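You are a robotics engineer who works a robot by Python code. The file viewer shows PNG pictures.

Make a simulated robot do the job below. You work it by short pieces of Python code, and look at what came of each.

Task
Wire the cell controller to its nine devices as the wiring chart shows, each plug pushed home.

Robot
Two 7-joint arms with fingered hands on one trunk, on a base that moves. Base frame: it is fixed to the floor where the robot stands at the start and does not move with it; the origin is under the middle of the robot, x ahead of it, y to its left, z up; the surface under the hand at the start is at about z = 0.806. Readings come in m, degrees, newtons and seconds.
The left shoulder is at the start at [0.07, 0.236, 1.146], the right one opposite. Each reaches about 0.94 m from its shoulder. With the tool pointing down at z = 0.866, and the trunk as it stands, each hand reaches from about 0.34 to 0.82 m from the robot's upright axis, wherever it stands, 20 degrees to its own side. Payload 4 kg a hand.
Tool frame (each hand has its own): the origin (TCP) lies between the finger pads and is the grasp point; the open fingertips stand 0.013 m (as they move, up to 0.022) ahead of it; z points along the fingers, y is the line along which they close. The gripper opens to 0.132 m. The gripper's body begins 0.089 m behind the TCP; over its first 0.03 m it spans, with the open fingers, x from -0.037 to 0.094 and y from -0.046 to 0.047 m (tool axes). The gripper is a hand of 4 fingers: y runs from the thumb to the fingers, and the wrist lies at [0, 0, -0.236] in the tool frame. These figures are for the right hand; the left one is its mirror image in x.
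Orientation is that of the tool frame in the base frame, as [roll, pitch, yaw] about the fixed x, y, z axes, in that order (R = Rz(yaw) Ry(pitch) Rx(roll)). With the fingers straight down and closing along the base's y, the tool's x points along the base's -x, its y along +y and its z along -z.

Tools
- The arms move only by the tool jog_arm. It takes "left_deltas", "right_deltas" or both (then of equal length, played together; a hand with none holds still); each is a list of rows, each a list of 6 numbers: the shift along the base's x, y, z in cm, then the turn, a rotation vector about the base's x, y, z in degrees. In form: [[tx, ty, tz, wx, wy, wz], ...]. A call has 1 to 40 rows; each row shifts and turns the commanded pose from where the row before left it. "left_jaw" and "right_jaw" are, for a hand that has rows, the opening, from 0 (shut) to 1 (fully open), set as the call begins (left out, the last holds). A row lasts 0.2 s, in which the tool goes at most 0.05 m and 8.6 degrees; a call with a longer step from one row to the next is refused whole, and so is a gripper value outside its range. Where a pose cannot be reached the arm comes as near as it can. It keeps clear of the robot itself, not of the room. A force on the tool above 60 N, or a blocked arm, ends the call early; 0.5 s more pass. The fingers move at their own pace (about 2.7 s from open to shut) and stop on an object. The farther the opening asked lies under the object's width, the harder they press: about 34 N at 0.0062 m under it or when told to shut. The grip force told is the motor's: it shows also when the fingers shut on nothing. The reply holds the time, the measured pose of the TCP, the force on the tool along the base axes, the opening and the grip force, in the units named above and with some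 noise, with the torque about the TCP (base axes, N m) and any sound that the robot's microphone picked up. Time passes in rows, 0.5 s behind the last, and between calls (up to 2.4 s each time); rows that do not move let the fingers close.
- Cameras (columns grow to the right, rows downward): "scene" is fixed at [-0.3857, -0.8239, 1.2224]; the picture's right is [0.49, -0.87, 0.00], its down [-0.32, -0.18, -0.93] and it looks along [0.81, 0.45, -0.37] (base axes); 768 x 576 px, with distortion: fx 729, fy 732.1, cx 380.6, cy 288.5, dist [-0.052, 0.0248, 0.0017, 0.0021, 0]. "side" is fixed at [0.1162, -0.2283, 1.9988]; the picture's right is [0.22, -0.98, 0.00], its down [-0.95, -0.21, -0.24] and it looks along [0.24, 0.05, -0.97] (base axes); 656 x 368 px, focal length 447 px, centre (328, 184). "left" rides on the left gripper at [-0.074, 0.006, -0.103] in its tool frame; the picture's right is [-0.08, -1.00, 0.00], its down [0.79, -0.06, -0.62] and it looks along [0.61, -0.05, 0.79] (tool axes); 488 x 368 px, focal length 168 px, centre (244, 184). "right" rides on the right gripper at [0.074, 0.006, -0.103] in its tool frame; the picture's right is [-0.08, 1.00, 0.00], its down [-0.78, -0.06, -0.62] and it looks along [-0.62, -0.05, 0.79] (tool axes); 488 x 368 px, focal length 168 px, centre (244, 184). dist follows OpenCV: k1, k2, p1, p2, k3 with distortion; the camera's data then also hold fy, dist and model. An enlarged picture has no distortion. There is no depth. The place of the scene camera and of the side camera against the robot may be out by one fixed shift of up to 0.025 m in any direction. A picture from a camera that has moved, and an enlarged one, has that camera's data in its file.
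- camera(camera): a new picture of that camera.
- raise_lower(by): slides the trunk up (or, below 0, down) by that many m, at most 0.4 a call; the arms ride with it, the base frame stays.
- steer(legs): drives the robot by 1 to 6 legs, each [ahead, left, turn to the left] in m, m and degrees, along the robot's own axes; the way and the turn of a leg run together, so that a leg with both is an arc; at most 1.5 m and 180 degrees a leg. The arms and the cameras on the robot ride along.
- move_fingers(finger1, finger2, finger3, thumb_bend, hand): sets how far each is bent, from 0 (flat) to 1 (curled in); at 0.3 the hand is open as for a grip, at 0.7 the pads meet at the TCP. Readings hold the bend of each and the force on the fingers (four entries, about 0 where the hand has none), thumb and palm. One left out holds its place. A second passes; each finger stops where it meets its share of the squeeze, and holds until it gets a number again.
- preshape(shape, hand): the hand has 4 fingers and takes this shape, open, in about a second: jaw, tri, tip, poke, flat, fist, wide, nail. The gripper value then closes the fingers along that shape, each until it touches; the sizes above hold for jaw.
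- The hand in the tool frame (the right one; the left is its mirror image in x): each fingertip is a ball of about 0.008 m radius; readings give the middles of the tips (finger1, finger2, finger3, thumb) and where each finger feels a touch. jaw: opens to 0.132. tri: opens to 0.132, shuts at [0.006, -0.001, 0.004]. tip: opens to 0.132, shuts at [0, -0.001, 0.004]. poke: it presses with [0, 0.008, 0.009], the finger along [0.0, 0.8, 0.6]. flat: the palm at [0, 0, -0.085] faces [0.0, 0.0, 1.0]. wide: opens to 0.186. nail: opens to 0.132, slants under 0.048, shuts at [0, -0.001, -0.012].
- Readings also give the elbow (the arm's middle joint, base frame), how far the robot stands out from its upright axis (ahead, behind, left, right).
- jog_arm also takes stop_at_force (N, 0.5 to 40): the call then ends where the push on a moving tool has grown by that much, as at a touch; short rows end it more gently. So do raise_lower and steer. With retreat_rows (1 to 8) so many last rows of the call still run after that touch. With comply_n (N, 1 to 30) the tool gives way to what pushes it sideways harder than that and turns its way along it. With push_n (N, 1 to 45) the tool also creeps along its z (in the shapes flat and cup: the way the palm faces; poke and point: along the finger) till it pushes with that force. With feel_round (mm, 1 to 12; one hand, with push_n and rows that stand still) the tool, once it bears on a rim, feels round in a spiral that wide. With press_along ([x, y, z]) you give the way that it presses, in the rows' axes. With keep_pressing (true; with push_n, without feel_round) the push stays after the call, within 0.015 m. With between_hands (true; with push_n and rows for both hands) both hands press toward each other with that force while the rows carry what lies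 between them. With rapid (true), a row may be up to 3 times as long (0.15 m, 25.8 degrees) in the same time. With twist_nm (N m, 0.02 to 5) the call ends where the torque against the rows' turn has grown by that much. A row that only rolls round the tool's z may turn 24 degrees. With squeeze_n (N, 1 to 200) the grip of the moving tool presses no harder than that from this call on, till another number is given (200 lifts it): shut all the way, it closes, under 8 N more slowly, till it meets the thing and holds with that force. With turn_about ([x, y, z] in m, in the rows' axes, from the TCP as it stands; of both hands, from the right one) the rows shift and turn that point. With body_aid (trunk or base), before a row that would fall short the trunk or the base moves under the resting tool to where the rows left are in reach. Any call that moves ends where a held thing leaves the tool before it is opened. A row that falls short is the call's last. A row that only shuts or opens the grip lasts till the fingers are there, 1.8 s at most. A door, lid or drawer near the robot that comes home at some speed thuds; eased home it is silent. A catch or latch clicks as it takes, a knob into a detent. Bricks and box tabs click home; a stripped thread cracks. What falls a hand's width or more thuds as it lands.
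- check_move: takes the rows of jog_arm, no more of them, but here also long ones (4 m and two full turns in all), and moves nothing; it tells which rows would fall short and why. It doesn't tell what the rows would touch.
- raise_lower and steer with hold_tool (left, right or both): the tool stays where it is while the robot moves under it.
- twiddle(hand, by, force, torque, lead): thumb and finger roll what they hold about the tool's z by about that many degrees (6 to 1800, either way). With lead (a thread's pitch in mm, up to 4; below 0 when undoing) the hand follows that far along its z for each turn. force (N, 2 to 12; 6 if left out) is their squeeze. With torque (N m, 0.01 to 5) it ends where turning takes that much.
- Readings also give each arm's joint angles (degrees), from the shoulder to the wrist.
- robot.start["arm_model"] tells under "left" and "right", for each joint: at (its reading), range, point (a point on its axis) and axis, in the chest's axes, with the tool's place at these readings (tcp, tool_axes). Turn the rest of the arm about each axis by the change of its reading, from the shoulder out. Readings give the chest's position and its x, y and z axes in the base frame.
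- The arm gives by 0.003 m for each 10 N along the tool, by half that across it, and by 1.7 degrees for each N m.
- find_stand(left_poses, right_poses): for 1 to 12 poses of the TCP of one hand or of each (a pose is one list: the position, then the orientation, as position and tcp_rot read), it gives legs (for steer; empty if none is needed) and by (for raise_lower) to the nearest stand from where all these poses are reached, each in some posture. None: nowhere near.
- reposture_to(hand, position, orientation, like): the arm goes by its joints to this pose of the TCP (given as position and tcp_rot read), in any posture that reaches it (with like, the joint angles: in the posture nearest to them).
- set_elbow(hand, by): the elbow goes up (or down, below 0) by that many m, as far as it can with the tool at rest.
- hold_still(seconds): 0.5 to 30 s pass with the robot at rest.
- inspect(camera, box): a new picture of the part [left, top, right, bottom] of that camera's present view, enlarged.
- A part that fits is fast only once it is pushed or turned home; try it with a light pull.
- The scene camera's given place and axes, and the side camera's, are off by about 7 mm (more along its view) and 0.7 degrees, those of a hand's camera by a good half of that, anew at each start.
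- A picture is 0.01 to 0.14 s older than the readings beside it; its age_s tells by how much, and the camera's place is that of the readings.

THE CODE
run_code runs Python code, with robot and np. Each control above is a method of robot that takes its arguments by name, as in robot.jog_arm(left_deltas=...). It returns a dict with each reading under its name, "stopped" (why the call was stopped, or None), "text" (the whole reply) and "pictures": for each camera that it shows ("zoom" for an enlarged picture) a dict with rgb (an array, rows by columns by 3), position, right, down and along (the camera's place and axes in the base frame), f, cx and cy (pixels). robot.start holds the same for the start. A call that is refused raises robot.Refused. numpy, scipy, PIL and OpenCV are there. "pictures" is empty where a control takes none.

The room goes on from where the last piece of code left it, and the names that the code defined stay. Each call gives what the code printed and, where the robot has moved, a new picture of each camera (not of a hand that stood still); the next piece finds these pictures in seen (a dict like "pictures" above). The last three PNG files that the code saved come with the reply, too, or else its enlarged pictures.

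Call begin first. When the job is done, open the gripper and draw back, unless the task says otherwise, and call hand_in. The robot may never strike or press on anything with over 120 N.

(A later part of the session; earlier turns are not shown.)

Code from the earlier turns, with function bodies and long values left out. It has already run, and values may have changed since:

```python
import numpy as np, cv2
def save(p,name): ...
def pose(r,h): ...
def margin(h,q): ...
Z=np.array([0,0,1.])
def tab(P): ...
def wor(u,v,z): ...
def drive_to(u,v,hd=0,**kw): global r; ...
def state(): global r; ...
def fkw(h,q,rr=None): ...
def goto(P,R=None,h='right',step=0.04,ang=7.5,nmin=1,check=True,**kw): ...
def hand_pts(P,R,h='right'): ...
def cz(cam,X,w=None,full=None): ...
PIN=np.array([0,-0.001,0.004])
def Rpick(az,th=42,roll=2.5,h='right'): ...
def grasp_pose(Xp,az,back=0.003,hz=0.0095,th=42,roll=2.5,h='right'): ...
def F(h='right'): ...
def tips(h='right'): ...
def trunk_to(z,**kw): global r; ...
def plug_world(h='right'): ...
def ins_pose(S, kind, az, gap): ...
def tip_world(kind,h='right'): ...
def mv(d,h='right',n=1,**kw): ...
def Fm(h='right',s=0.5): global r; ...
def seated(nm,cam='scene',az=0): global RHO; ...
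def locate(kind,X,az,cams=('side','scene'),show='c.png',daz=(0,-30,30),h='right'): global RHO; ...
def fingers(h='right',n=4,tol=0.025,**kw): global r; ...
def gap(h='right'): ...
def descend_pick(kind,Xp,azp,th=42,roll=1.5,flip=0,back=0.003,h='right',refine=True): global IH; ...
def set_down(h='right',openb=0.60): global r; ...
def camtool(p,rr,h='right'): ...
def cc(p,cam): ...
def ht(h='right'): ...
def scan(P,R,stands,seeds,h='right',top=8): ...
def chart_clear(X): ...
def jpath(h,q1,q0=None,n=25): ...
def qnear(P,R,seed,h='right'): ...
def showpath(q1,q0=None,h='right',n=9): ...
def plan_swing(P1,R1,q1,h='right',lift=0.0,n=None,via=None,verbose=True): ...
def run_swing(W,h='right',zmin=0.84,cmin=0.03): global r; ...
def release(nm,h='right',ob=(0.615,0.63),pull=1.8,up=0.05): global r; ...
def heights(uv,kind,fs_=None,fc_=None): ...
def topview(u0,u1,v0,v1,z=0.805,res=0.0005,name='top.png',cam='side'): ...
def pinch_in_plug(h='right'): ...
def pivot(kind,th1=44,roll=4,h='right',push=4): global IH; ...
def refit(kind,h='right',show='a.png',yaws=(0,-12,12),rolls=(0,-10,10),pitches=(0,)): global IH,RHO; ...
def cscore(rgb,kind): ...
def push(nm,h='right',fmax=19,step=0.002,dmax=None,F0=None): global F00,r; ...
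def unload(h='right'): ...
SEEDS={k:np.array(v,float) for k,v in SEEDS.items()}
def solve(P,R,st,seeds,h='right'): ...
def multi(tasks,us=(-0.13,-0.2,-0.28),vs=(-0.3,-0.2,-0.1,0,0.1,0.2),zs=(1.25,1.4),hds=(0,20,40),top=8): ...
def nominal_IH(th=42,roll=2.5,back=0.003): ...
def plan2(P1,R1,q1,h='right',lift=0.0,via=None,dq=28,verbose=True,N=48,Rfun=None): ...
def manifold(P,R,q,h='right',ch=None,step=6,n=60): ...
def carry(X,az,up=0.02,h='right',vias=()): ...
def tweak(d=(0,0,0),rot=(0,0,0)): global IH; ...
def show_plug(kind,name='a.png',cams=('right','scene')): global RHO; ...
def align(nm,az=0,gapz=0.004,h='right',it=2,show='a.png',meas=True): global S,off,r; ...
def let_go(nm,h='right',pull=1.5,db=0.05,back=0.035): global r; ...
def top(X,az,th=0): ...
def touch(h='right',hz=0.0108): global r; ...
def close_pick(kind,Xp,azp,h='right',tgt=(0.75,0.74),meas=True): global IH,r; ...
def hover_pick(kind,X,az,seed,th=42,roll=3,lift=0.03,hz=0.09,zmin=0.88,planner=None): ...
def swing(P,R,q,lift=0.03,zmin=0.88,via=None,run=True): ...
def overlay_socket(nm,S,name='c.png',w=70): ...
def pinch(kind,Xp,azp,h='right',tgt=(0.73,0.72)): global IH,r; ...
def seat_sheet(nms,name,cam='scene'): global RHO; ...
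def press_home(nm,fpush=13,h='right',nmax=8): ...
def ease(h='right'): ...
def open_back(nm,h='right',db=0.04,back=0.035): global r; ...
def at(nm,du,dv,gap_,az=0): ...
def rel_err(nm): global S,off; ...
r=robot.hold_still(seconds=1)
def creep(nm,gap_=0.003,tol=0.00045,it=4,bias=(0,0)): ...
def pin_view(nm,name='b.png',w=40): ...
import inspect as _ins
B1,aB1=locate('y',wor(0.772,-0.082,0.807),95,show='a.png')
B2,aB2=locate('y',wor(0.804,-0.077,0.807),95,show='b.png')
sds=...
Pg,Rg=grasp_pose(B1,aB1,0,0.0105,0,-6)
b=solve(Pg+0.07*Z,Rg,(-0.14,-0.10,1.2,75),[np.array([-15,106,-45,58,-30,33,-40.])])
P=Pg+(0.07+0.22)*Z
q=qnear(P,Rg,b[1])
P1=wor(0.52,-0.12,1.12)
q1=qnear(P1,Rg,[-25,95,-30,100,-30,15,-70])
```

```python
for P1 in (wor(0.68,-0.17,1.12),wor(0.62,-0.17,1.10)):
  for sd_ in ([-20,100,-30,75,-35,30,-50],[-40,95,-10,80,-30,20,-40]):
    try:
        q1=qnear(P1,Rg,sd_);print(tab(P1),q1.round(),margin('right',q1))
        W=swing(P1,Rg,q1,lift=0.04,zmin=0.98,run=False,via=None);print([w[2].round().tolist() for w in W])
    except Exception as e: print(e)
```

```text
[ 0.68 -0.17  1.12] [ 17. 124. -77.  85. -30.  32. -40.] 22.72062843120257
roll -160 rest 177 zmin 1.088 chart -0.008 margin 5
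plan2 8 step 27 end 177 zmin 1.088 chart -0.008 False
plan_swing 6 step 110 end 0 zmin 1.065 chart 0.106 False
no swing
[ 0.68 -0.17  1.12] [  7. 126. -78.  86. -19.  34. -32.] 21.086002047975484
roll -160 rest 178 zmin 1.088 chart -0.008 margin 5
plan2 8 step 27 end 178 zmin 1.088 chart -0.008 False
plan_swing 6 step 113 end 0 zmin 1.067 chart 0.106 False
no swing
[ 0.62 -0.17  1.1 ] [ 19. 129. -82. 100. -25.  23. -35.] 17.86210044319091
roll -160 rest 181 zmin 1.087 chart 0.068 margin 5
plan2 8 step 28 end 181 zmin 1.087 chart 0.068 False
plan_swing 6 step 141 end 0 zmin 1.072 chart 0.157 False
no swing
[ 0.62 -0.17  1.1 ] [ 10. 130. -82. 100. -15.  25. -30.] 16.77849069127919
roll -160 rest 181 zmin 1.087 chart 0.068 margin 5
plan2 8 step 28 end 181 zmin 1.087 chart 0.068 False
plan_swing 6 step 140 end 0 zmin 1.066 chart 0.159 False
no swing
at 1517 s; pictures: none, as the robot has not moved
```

```python
def jpath(q1,n=6,zmin=0.95,run=True,h='right'):
    q0=np.array(r[h+'_joint angles']);W=[]
    for s in np.linspace(0,1,n+1)[1:]:
        q=q0+(np.array(q1,float)-q0)*s;P,R,_=fkw(h,q);X=hand_pts(P,R,h);W.append((P,R,q,X[:,2].min(),chart_clear(X)))
    print('zmin %.3f chart %.3f'%(min(w[3] for w in W),min(w[4] for w in W)),'end',tab(W[-1][0]).round(3))
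    if run: run_swing(W,zmin=zmin)
    return W
qa=np.array([-15,118,-45,85,-30,25,-45.])
showpath(qa)
```

```text
[0.402 0.171 1.101] zmin 1.088 chart 0.216 tool z [-0.43  0.62 -0.66]
  [0.386 0.192 1.074] zmin 1.046 chart 0.239 tool z [-0.47  0.54 -0.69]
  [0.381 0.198 1.044] zmin 1.000 chart 0.249 tool z [-0.48  0.46 -0.75]
  [0.392 0.19  1.014] zmin 0.963 chart 0.228 tool z [-0.46  0.38 -0.81]
  [0.42  0.168 0.991] zmin 0.941 chart 0.184 tool z [-0.4   0.29 -0.87]
  [0.466 0.134 0.978] zmin 0.937 chart 0.121 tool z [-0.31  0.21 -0.93]
  [0.528 0.09  0.982] zmin 0.956 chart 0.066 tool z [-0.19  0.13 -0.97]
  [0.599 0.036 1.008] zmin 0.995 chart 0.025 tool z [-0.05  0.05 -1.  ]
  [ 0.672 -0.026  1.059] zmin 1.046 chart 0.003 tool z [ 0.11 -0.02 -0.99]
at 1517 s; pictures: none, as the robot has not moved
```

```python
qb=np.array([19,129,-82,100,-25,23,-35.])
showpath(qb)
```

```text
[0.402 0.171 1.101] zmin 1.088 chart 0.216 tool z [-0.43  0.62 -0.66]
  [0.364 0.207 1.079] zmin 1.051 chart 0.258 tool z [-0.5   0.53 -0.69]
  [0.345 0.216 1.053] zmin 1.010 chart 0.282 tool z [-0.52  0.42 -0.75]
  [0.353 0.202 1.028] zmin 0.978 chart 0.265 tool z [-0.48  0.32 -0.82]
  [0.39  0.168 1.01 ] zmin 0.963 chart 0.217 tool z [-0.4   0.24 -0.89]
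  [0.449 0.114 1.007] zmin 0.969 chart 0.152 tool z [-0.28  0.17 -0.94]
  [0.518 0.041 1.022] zmin 0.998 chart 0.097 tool z [-0.15  0.12 -0.98]
  [ 0.58  -0.054  1.055] zmin 1.042 chart 0.098 tool z [-0.02  0.07 -1.  ]
  [ 0.618 -0.168  1.098] zmin 1.085 chart 0.168 tool z [ 0.1   0.02 -0.99]
at 1517 s; pictures: none, as the robot has not moved
```

```python
def jpath(q1,n=6,zkeep=1.06,run=True,h='right'):
    q0=np.array(r[h+'_joint angles']);W=[]
    for s in np.linspace(0,1,n+1)[1:]:
        q=q0+(np.array(q1,float)-q0)*s;P,R,_=fkw(h,q);X=hand_pts(P,R,h)
        dz=max(0,zkeep-X[:,2].min()) if s<1 else 0
        P=P+dz*Z;X=X+dz*Z
        W.append((P,R,q,X[:,2].min(),chart_clear(X)))
    print('zmin %.3f chart %.3f'%(min(w[3] for w in W),min(w[4] for w in W)),'end',tab(W[-1][0]).round(3))
    if run: run_swing(W,zmin=0.88)
    return W
jpath(qb,n=6,zkeep=1.03)
fingers(finger1=0.0,finger3=1.0,finger2=0.62,thumb_bend=0.63);print(r['right_bend'],tab(r['right_position']))
```

```text
zmin 1.030 chart 0.087 end [ 0.618 -0.168  1.098]
swung [18.9, 129.5, -82.8, 100.3, -23.6, 23.3, -35.1] [0.1, 0.0, 0.1, 0.1, 0.1, 0.1]
[0.01, 0.62, 1.0, 0.64] [ 0.6176 -0.167   1.0978]
at 1529 s; pictures: scene, right, side
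```

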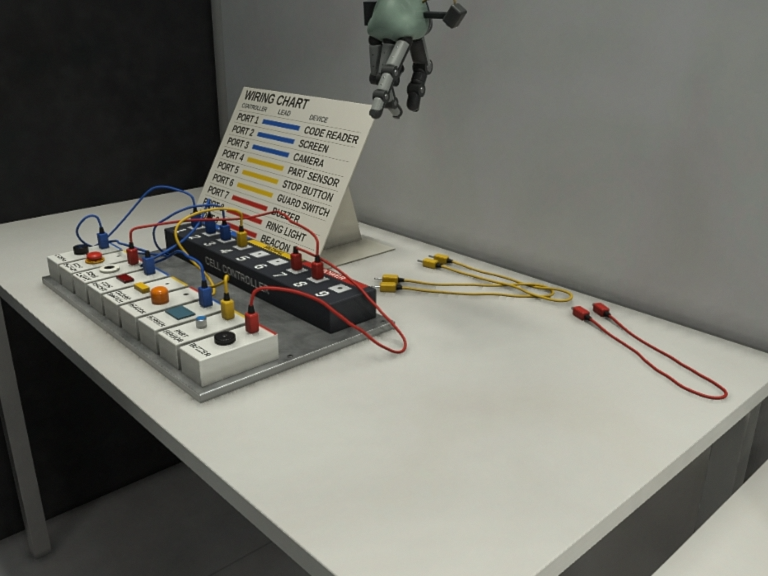

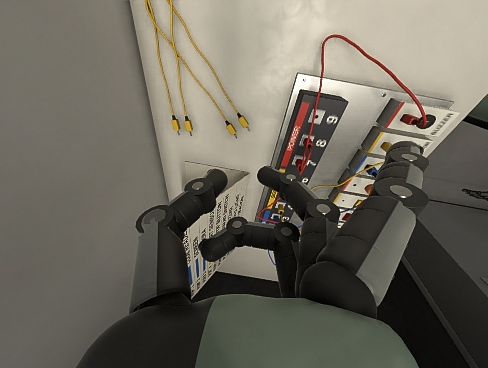

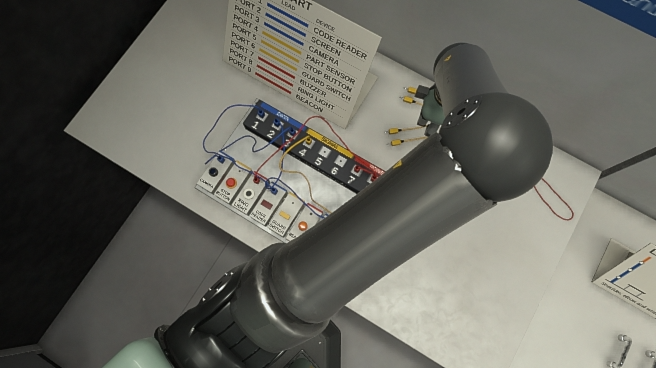

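```python
fingers(finger1=0.62)
Pg,Rg=grasp_pose(B1,aB1,0,0.0105,0,-5)
goto(Pg+0.29*Z+wor(-0.03,-0.04,0)-wor(0,0,0),Rg,step=0.03)
print(r['right_joint angles'])
trunk_to(1.22);print(tab(r['right_position']),r['chest position'],r['right_joint angles'],tab(r['right_elbow']))
```

```text
[-0.4, 114.6, -60.6, 67.1, -33.7, 40.3, -39.9]
trunk 1.2189 None
[ 0.7378 -0.1214  0.9088] [-0.1592, -0.0526, 1.2189] [0.0, 114.6, -60.6, 67.0, -34.2, 40.1, -40.3] [ 0.4292 -0.164   1.337 ]
at 1535 s; pictures: scene, right, left, side
```

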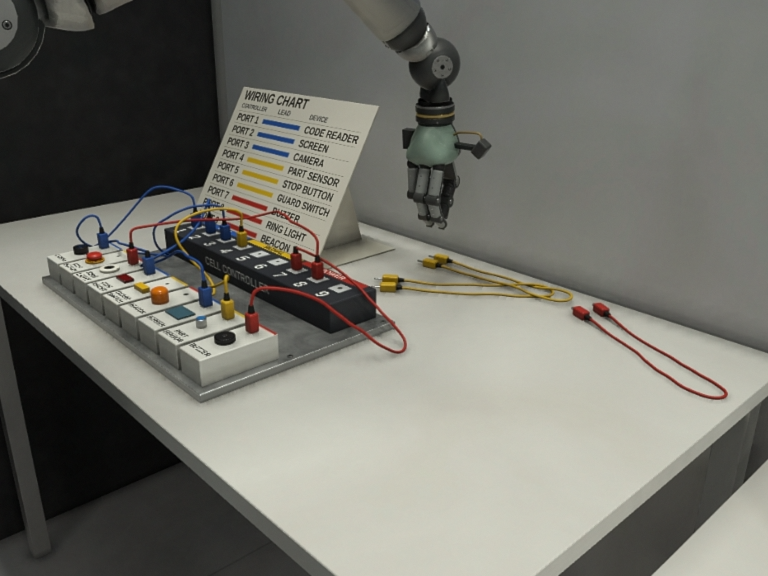

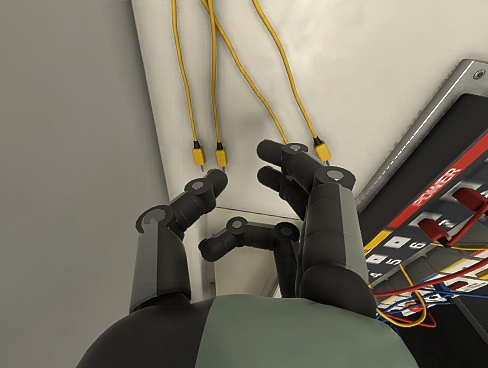

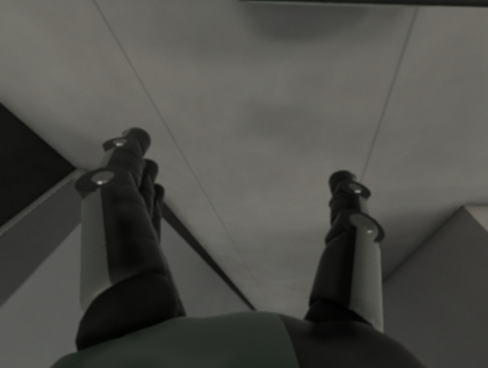

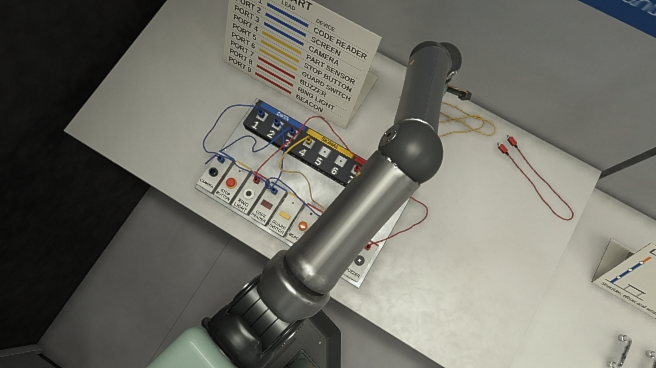

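```python
print(PIN)
fingers(finger1=0.60,finger2=0.61,thumb_bend=0.66);print(r['right_fingertips'])
Pg,Rg=grasp_pose(B1,aB1,0,0.0105,0,-5)
goto(Pg+0.05*Z,Rg,step=0.02);state()
B1,aB1=locate('y',B1,aB1,cams=('right','scene'),daz=(0,),show='a.png')
B2,aB2=locate('y',B2,aB2,cams=('right','scene'),daz=(0,),show=None)
print(np.array([tab(t) for t in tips('right')]).round(4))
```

```text
[ 0.    -0.001  0.004]
[[0.0231, 0.0235, 0.0051], [0.0005, 0.0233, 0.007], [-0.0233, -0.0219, -0.0437], [-0.0004, -0.016, 0.0039]]
plug y 2 [ 0.7709 -0.0801  0.8076] 101.9 rms 0.17
plug y 2 [ 0.8032 -0.0761  0.8072] 102.0 rms 0.197
[[0.7498 0.1359 0.8581]
 [0.7386 0.1555 0.8562]
 [0.7607 0.1966 0.911 ]
 [0.7714 0.1762 0.8631]]
at 1538 s; pictures: scene, right, side, a.png
```

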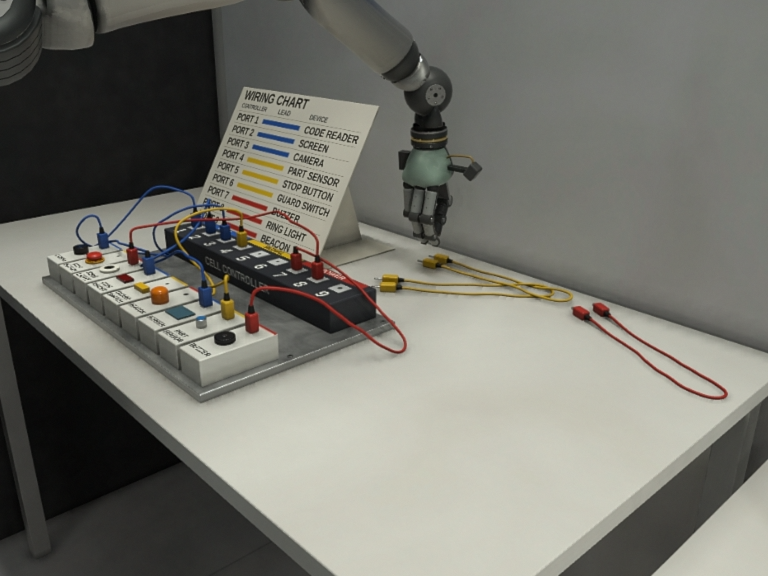

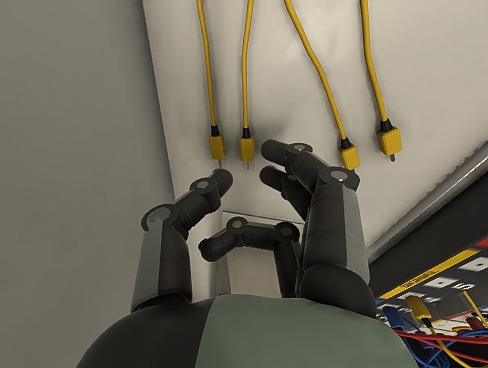

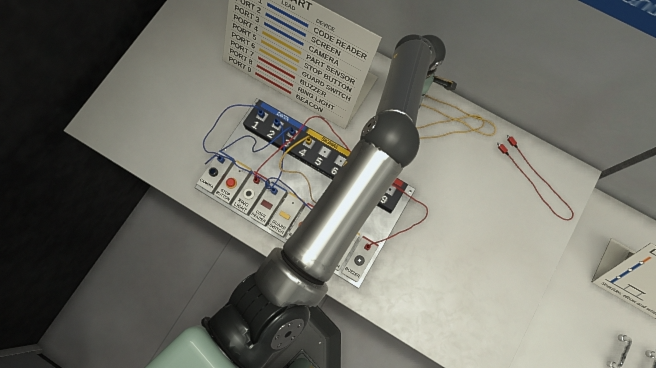

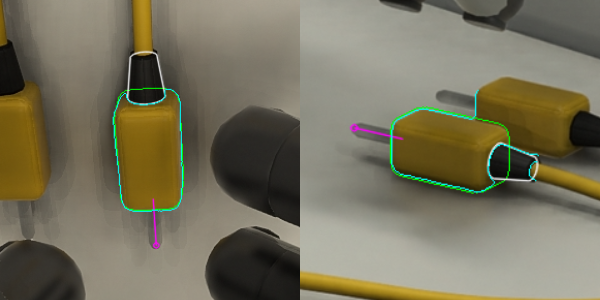

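```python
r=robot.raise_lower(by=-0.07,hold_tool='right');print(r['stopped'],r['chest position'],r['right_joint angles'])
fingers(finger2=0.63,finger1=0.62)
Pg,Rg=grasp_pose(B1,aB1,0,0.0105,0,0)
Pg=Pg+Rg[:,1]*(-0.0012)
goto(Pg+0.03*Z,Rg,step=0.01);print(r['right_joint angles'],tips('right').round(4))
goto(Pg+0.015*Z,Rg,step=0.006,check=False,stop_at_force=3)
goto(Pg+0.003*Z,Rg,step=0.004,check=False,stop_at_force=3);print(r['stopped'],F(),r['right_finger forces'],tips('right').round(4))
save(cz('right',B1,120),'a.png')
```

```text
None [-0.1594, -0.0526, 1.1492] [-15.4, 113.2, -44.1, 56.0, -39.0, 45.9, -42.0]
[-35.9, 111.0, -33.7, 45.2, -34.3, 57.9, -38.8] [[ 0.7567 -0.109   0.8402]
 [ 0.7519 -0.0873  0.8395]
 [ 0.7885 -0.0551  0.8892]
 [ 0.7875 -0.0785  0.8415]]
None [-1.  -0.2  0. ] [0.0, 0.1, 0.1, 0.1, 0.1, 0.0] [[ 0.7576 -0.1078  0.813 ]
 [ 0.7528 -0.0861  0.8122]
 [ 0.7892 -0.0535  0.8618]
 [ 0.7883 -0.0773  0.8142]]
at 1544 s; pictures: scene, right, left, side, a.png
```

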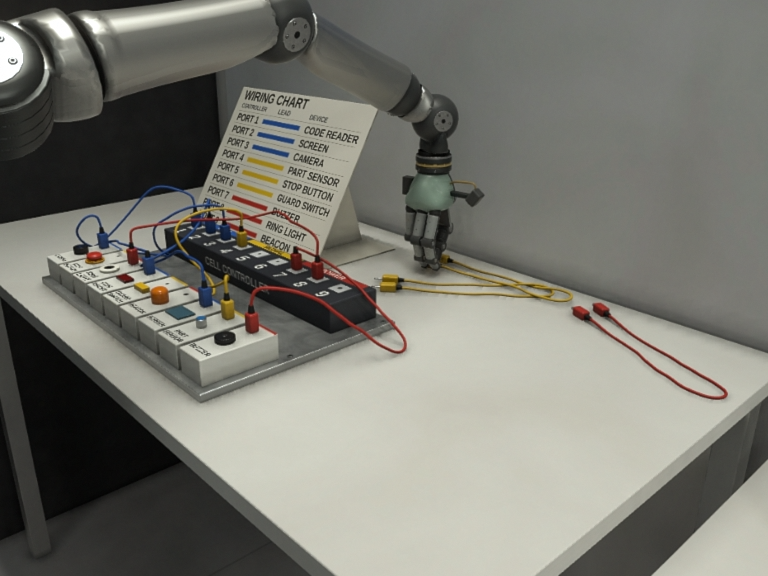

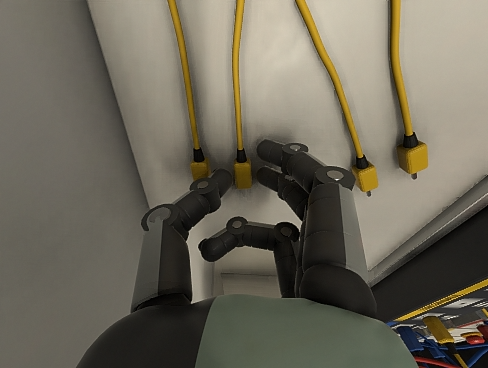

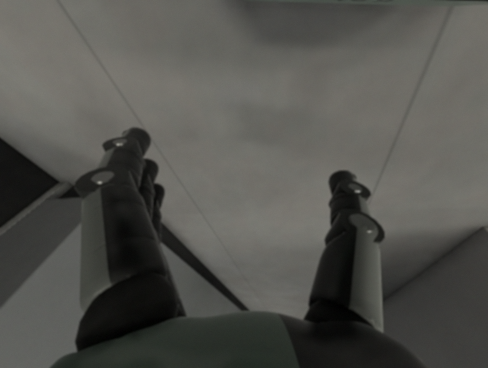

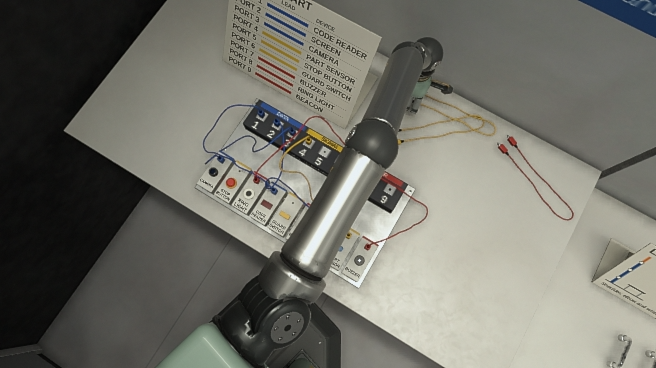

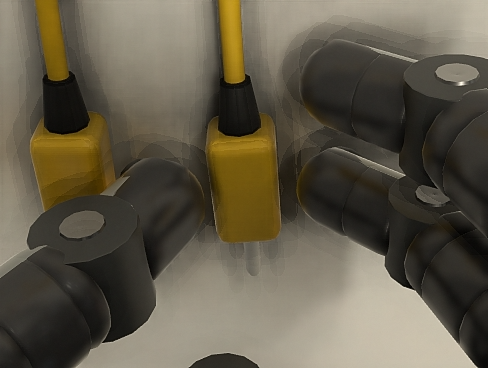

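```python
pinch('y',B1,aB1)
assert min(r['right_finger forces'][1],r['right_finger forces'][4])>3
carry(wor(0.57,-0.37,0.808),192,up=0.05,vias=[(wor(0.70,-0.12,0.808),125,0.05),(wor(0.62,-0.2,0.808),150,0.055),(wor(0.58,-0.29,0.808),175,0.055)])
print(r['right_joint angles'])
```

```text
touch [-1.1  0.8 -0.1] [0.0, 0.0, 0.1, 0.1, 0.1, 0.0] [0.0103 0.0089 0.0589 0.0114]
grip [0.6, 19.1, 0.0, 0.1, 18.2, 0.0] gap 10.3
carry [ 0.6993 -0.1218  0.8685] [-0.6  0.1 -0.9] [0.6, 16.5, 0.0, 0.1, 17.0, 0.0]
carry [ 0.6237 -0.2041  0.871 ] [0.2 0.6 0. ] [0.6, 16.7, 0.0, 0.0, 17.1, 0.0]
carry [ 0.5806 -0.2884  0.8735] [ 0.  -0.4  0.6] [0.7, 16.8, 0.0, 0.0, 17.2, 0.1]
carry [ 0.5719 -0.3693  0.8675] [-0.5  0.8 -0.2] [0.8, 16.8, 0.0, 0.0, 17.3, 0.0]
[17.5, 128.6, -115.3, 90.7, 3.1, 35.1, -130.6]
at 1556 s; pictures: scene, right, side
```

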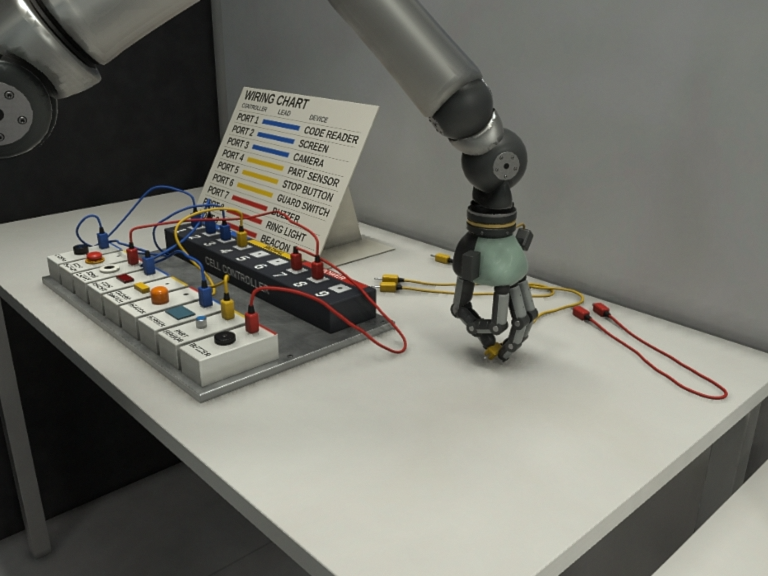

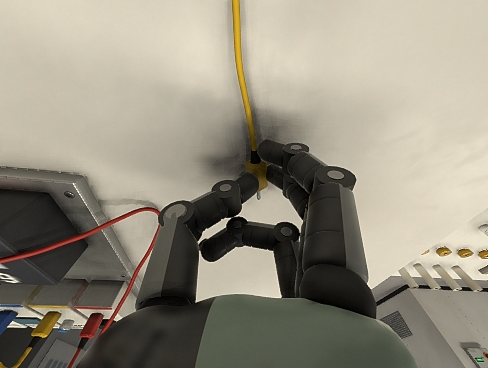

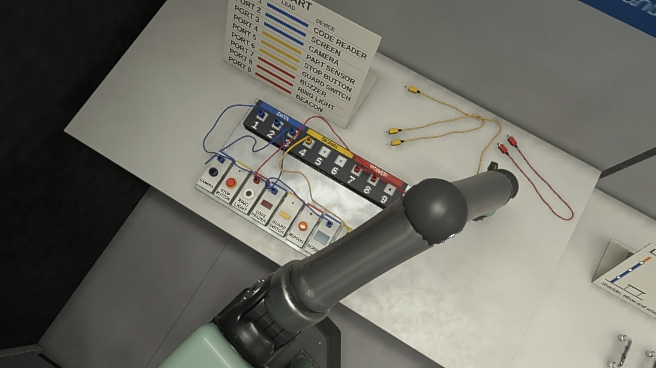

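```python
set_down();state()
B1,aB1=locate('y',wor(0.57,-0.37,0.808),192,cams=('right','scene'),show='a.png')
z=cz('scene',wor(0.79,-0.29,0.805),150);save(z,'b.png')
```

```text
!! stopped in row 5 (right hand): the force on the tool changed by as much as was asked; the commanded pose now lies on the row's line, as far along as the tool got []
plug y 2 [ 0.5742 -0.377   0.8085] 196.1 rms 0.162
at 1561 s; pictures: scene, right, side, a.png, b.png
```

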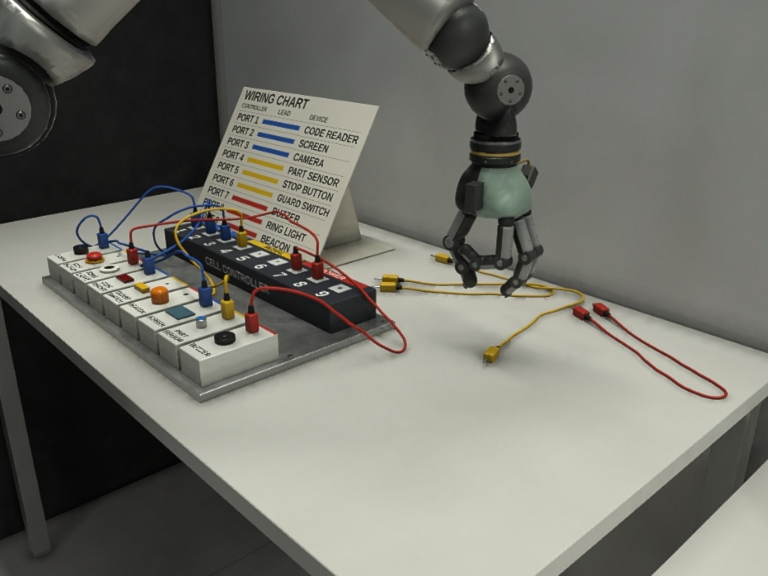

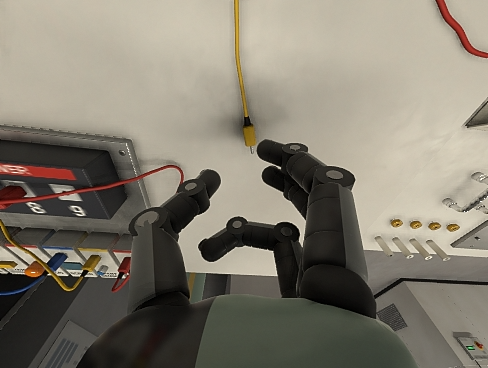

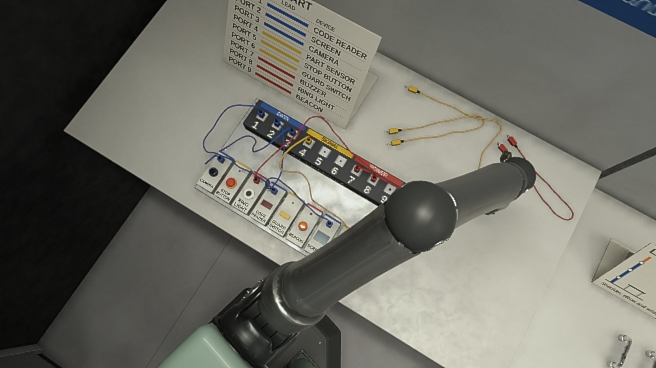

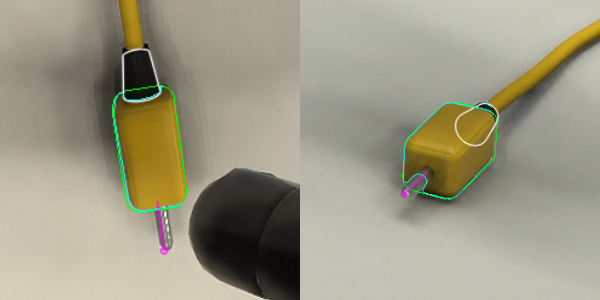

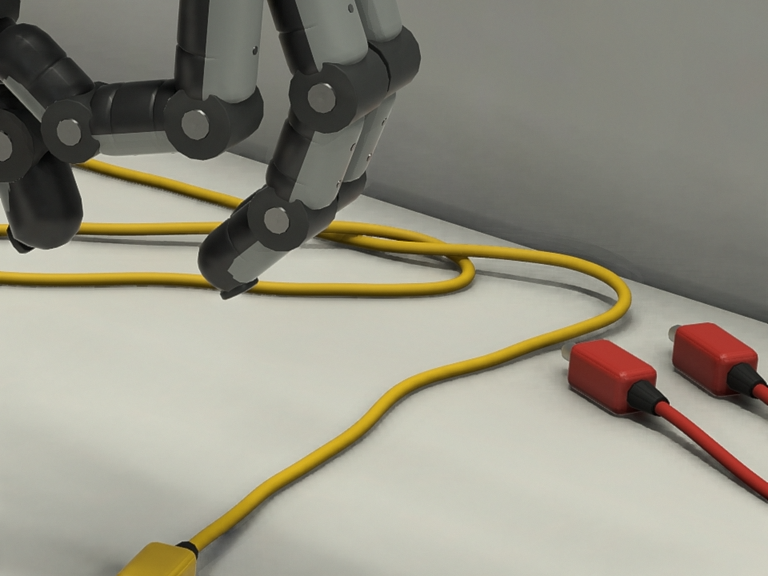

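```python
Pg,Rg=grasp_pose(B1,aB1,0.004,0.0105,42,3)
sds=[np.array(r['right_joint angles']),np.array([-20,107,-83,64,-15,82,-123.]),np.array([-37,97,-84,42,29,87,-103.])]
o=multi([(Pg,Rg,sds),(Pg+0.07*Z,Rg,sds)],us=(-0.137,),vs=(-0.3,-0.2,-0.10),zs=(1.15,1.25),hds=(75,88),top=12)
```

```text
27 (-0.137, -0.3, 1.25, 88) [-16, 85, -93, 36, 20, 88, -94] [-18, 98, -91, 51, 6, 86, -108]
25 (-0.137, -0.3, 1.15, 88) [-15, 103, -94, 55, 6, 87, -109] [-13, 111, -98, 60, 8, 90, -110]
24 (-0.137, -0.1, 1.15, 75) [-25, 95, -93, 39, 19, 90, -109] [-19, 105, -100, 47, 17, 91, -114]
19 (-0.137, -0.2, 1.15, 75) [-47, 104, -68, 49, 38, 87, -86] [-35, 114, -79, 59, 18, 88, -105]
12 (-0.137, -0.3, 1.15, 75) [-54, 115, -52, 59, 11, 86, -99] [-41, 121, -64, 64, 13, 89, -100]
3 (-0.137, -0.2, 1.15, 88) [30, 98, -144, 45, -7, 88, -128] [9, 106, -126, 52, 1, 90, -124]
at 1561 s; pictures: none, as the robot has not moved
```

```python
fingers(finger1=0,finger3=1.0,finger2=0.62,thumb_bend=0.63)
W=hover_pick('y',B1,aB1,[-19,105,-100,47,17,91,-114],hz=0.08,lift=0.01,zmin=0.86)
state();B1,aB1=locate('y',B1,aB1,cams=('right','scene'),daz=(0,),show='a.png')
```

```text
hover q [ -16.  106. -104.   48.   24.   91. -108.] 24
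Traceback (most recent call last):
  File "code246", line 2, in <module>
    W=hover_pick('y',B1,aB1,[-19,105,-100,47,17,91,-114],hz=0.08,lift=0.01,zmin=0.86)
  File "code163", line 4, in hover_pick
    return swing(Ph,Rg,q,lift=lift,zmin=zmin)
  File "code163", line 8, in swing
    W=f(P,R,q,lift=lift,via=via,verbose=False)
  File "code122", line 30, in plan2
    z_,c_,d_=jpath(h,q,qp,n=7);qp=q;W.append((P,R,q,z_,c_))
             ~~~~~^^^^^^^^^^^^
TypeError: jpath() got multiple values for argument 'n'
at 1564 s; pictures: scene, right, side
```

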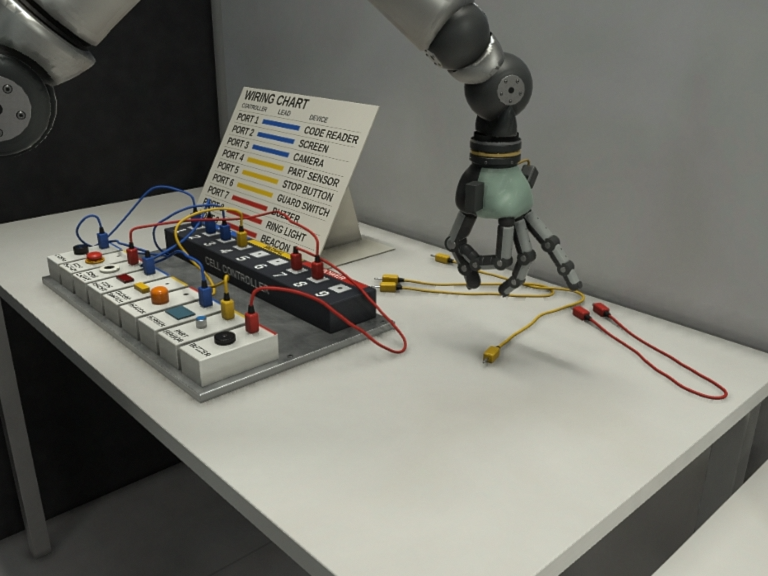

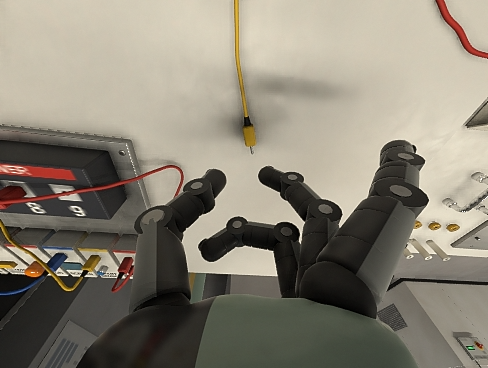

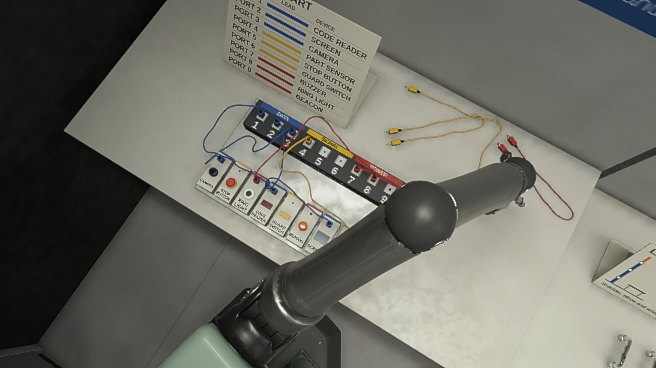

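```python
import linecache,re
jswing=jpath
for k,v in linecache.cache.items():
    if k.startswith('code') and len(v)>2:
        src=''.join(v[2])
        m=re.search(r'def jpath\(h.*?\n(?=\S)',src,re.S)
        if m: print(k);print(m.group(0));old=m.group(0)
```

```text
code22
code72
at 1564 s; pictures: none, as the robot has not moved
```

```python
exec(old,globals())
W=hover_pick('y',B1,aB1,[-19,105,-100,47,17,91,-114],hz=0.08,lift=0.01,zmin=0.86)
state();B1,aB1=locate('y',B1,aB1,cams=('right','scene'),daz=(0,),show='a.png')
```

```text
hover q [ -16.  106. -104.   48.   24.   91. -108.] 24
roll -3 rest 0 zmin 0.883 chart 0.091 margin 24
plan2 2 step 28 end 0 zmin 0.883 chart 0.091 True
plan_swing 2 step 26 end 0 zmin 0.883 chart 0.091 True
swung [-14.8, 106.3, -105.0, 48.2, 24.8, 91.3, -108.3] [0.1, 0.1, 0.0, 0.0, 0.0, 0.1]
plug y 2 [ 0.5749 -0.3771  0.8081] 197.8 rms 0.204
at 1567 s; pictures: scene, right, side, a.png
```

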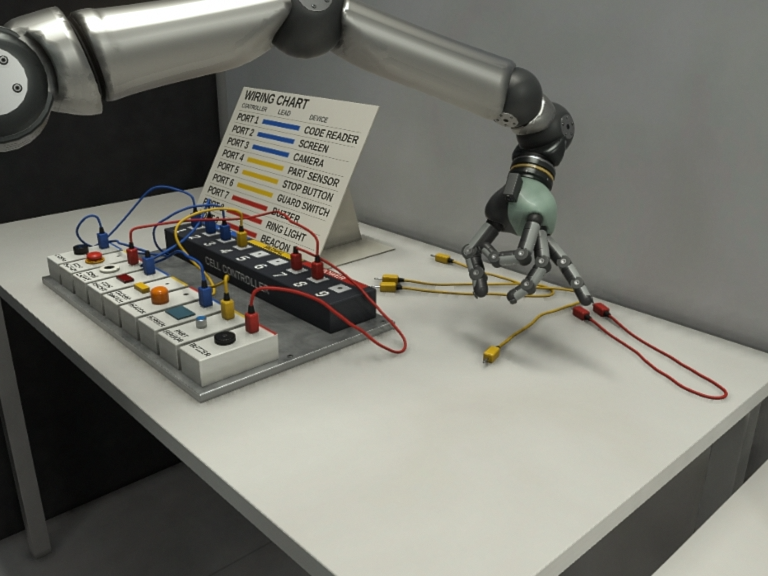

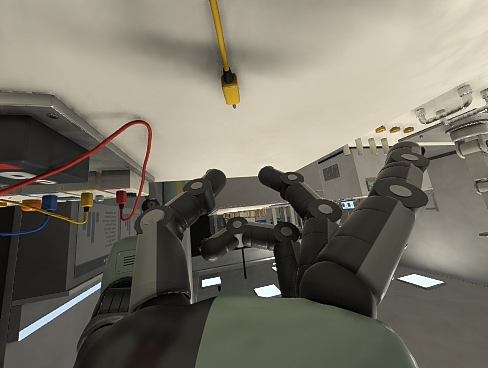

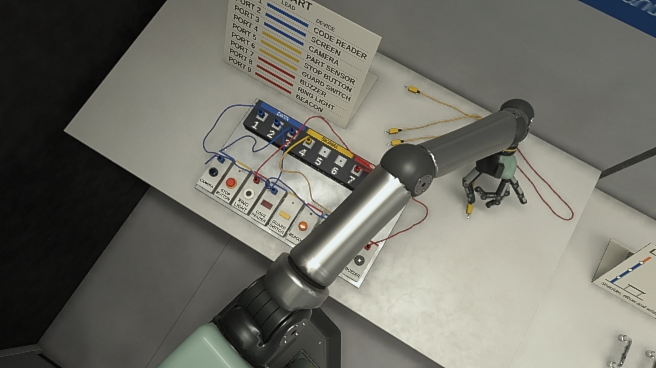

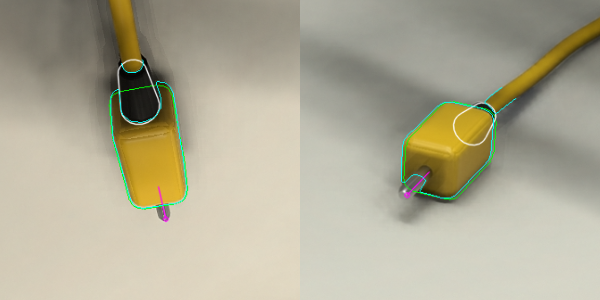

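```python
Xp,azp=descend_pick('y',B1,aB1,th=42,roll=3,back=0.004)
close_pick('y',Xp,azp);show_plug('y','b.png')
```

```text
plug y 1 [ 0.5761 -0.3757  0.8079] 197.2 rms 0.135
hand cam shift [ 1.2  1.4 -0.2]
down [-0.8 -0.7 -0.5] [0.0, 0.0, 0.1, 0.0, 0.0, 0.1] [0.8197 0.8159 0.8656 0.8152]
touch [-0.3  1.4  4.1] [0.0, 0.0, 0.0, 0.0, 4.1, 0.0] [0.0163 0.0127 0.0621 0.0118]
closed [0.0, 0.67, 1.0, 0.69] [0.1, 13.3, 0.1, 0.1, 18.6, 0.0] gap 10.1
[0.0, 13.3, 0.1, 0.0, 13.4, 0.0]
fit 1 d [-1.4  0.3  0.6] rot [ 0.9  0.7 -0.5] off [] rms 0.165
in hand [0.9 2.1 9.8] phi 47.1 axis [-0.954 -0.299 -0.013]
pinch [-3.  -1.2  4.4]
at 1575 s; pictures: scene, right, side, a.png, b.png
```

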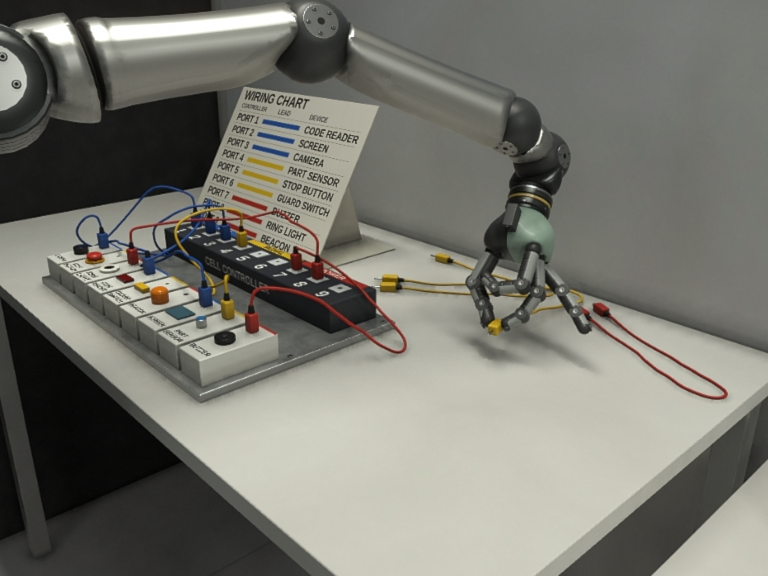

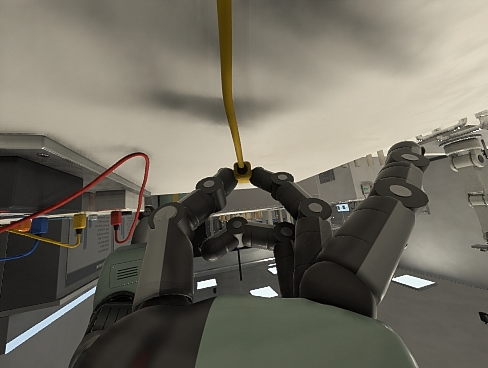

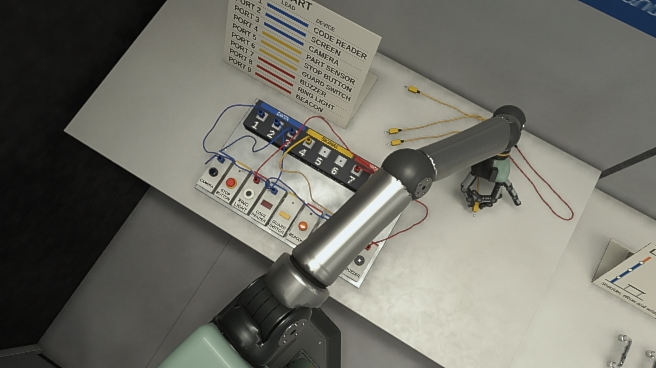

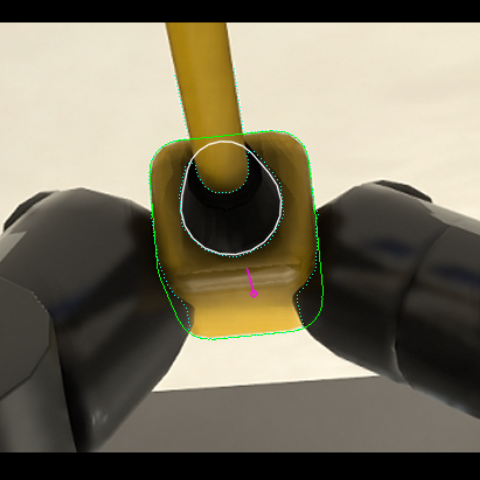

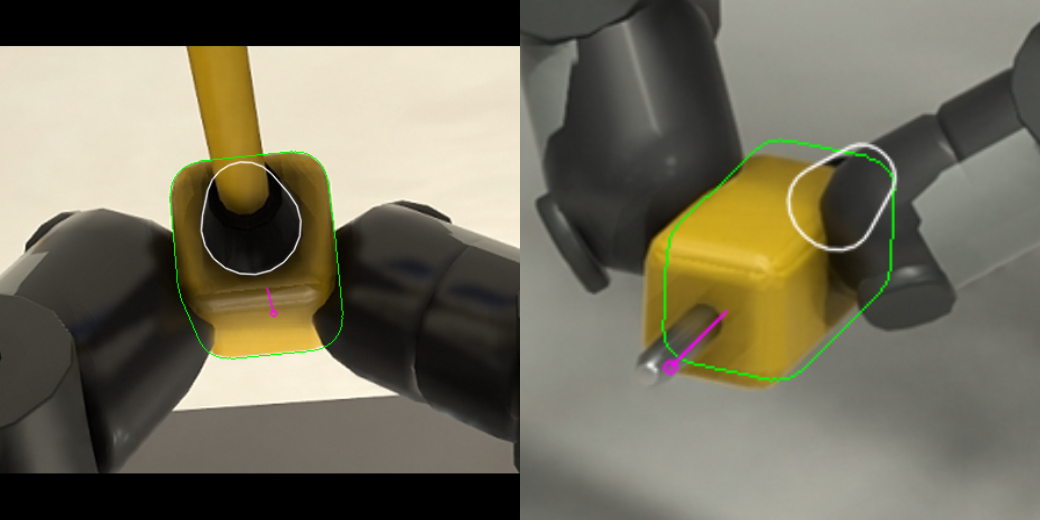

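```python
r=robot.raise_lower(by=0.16,stop_at_force=4);print(r['stopped'],tab(r['right_position']),r['right_finger forces'])
fingers(finger1=0.45)
z=cz('scene',wor(0.77,-0.22,0.85),256);save(z,'b.png')
```

```text
None [ 0.5819 -0.3771  1.016 ] [0.1, 13.4, 0.1, 0.0, 13.3, 0.0]
at 1588 s; pictures: scene, right, left, side, b.png
```

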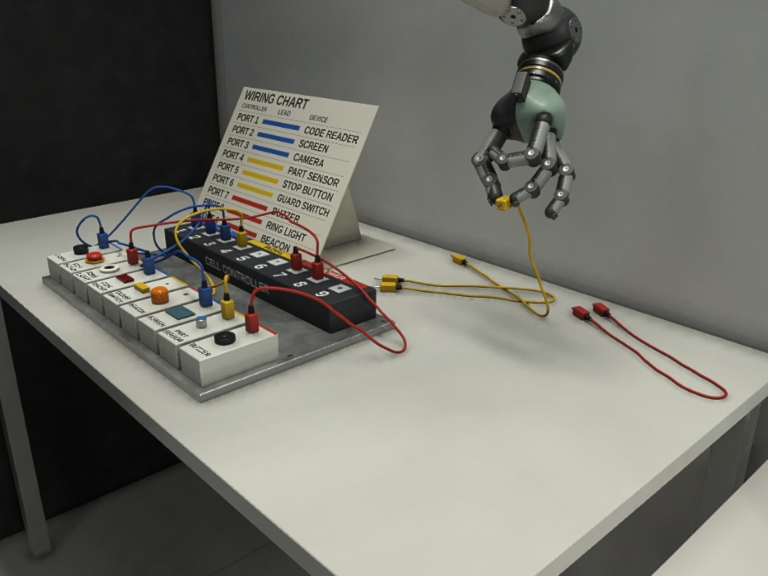

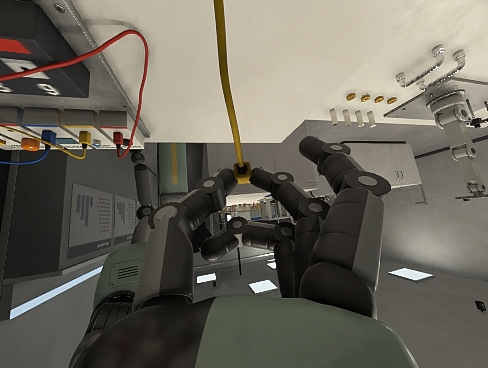

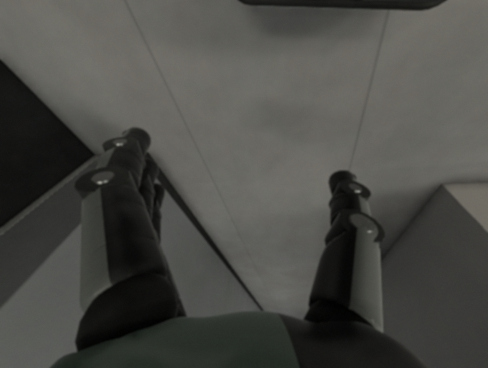

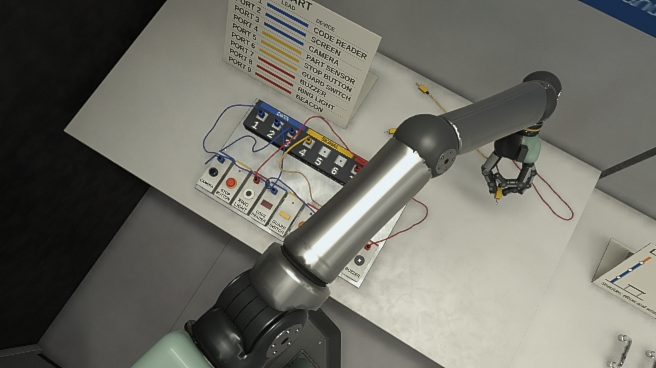

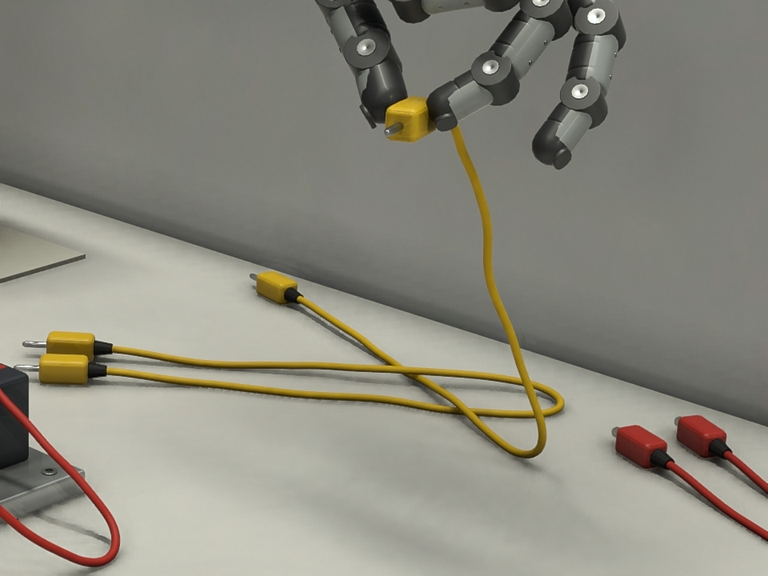

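```python
r=robot.raise_lower(by=0.11,stop_at_force=4);print(r['stopped'],tab(r['right_position']),r['right_finger forces'])
z=cz('scene',wor(0.72,-0.25,0.87),256);save(z,'a.png')
P,R=pose(r,'right')
R2=Rpick(170,20,0,'right')
goto(wor(0.60,-0.36,1.22),R2,step=0.006,ang=3);print(r['right_joint angles'])
z=cz('scene',wor(0.72,-0.25,0.87),256);save(z,'b.png')
```

```text
None [ 0.5843 -0.377   1.1259] [0.1, 13.1, 0.0, 0.0, 13.2, 0.0]
[10.0, 125.0, -112.4, 63.8, 10.6, 79.7, -99.0]
at 1599 s; pictures: scene, right, left, side, a.png, b.png
```

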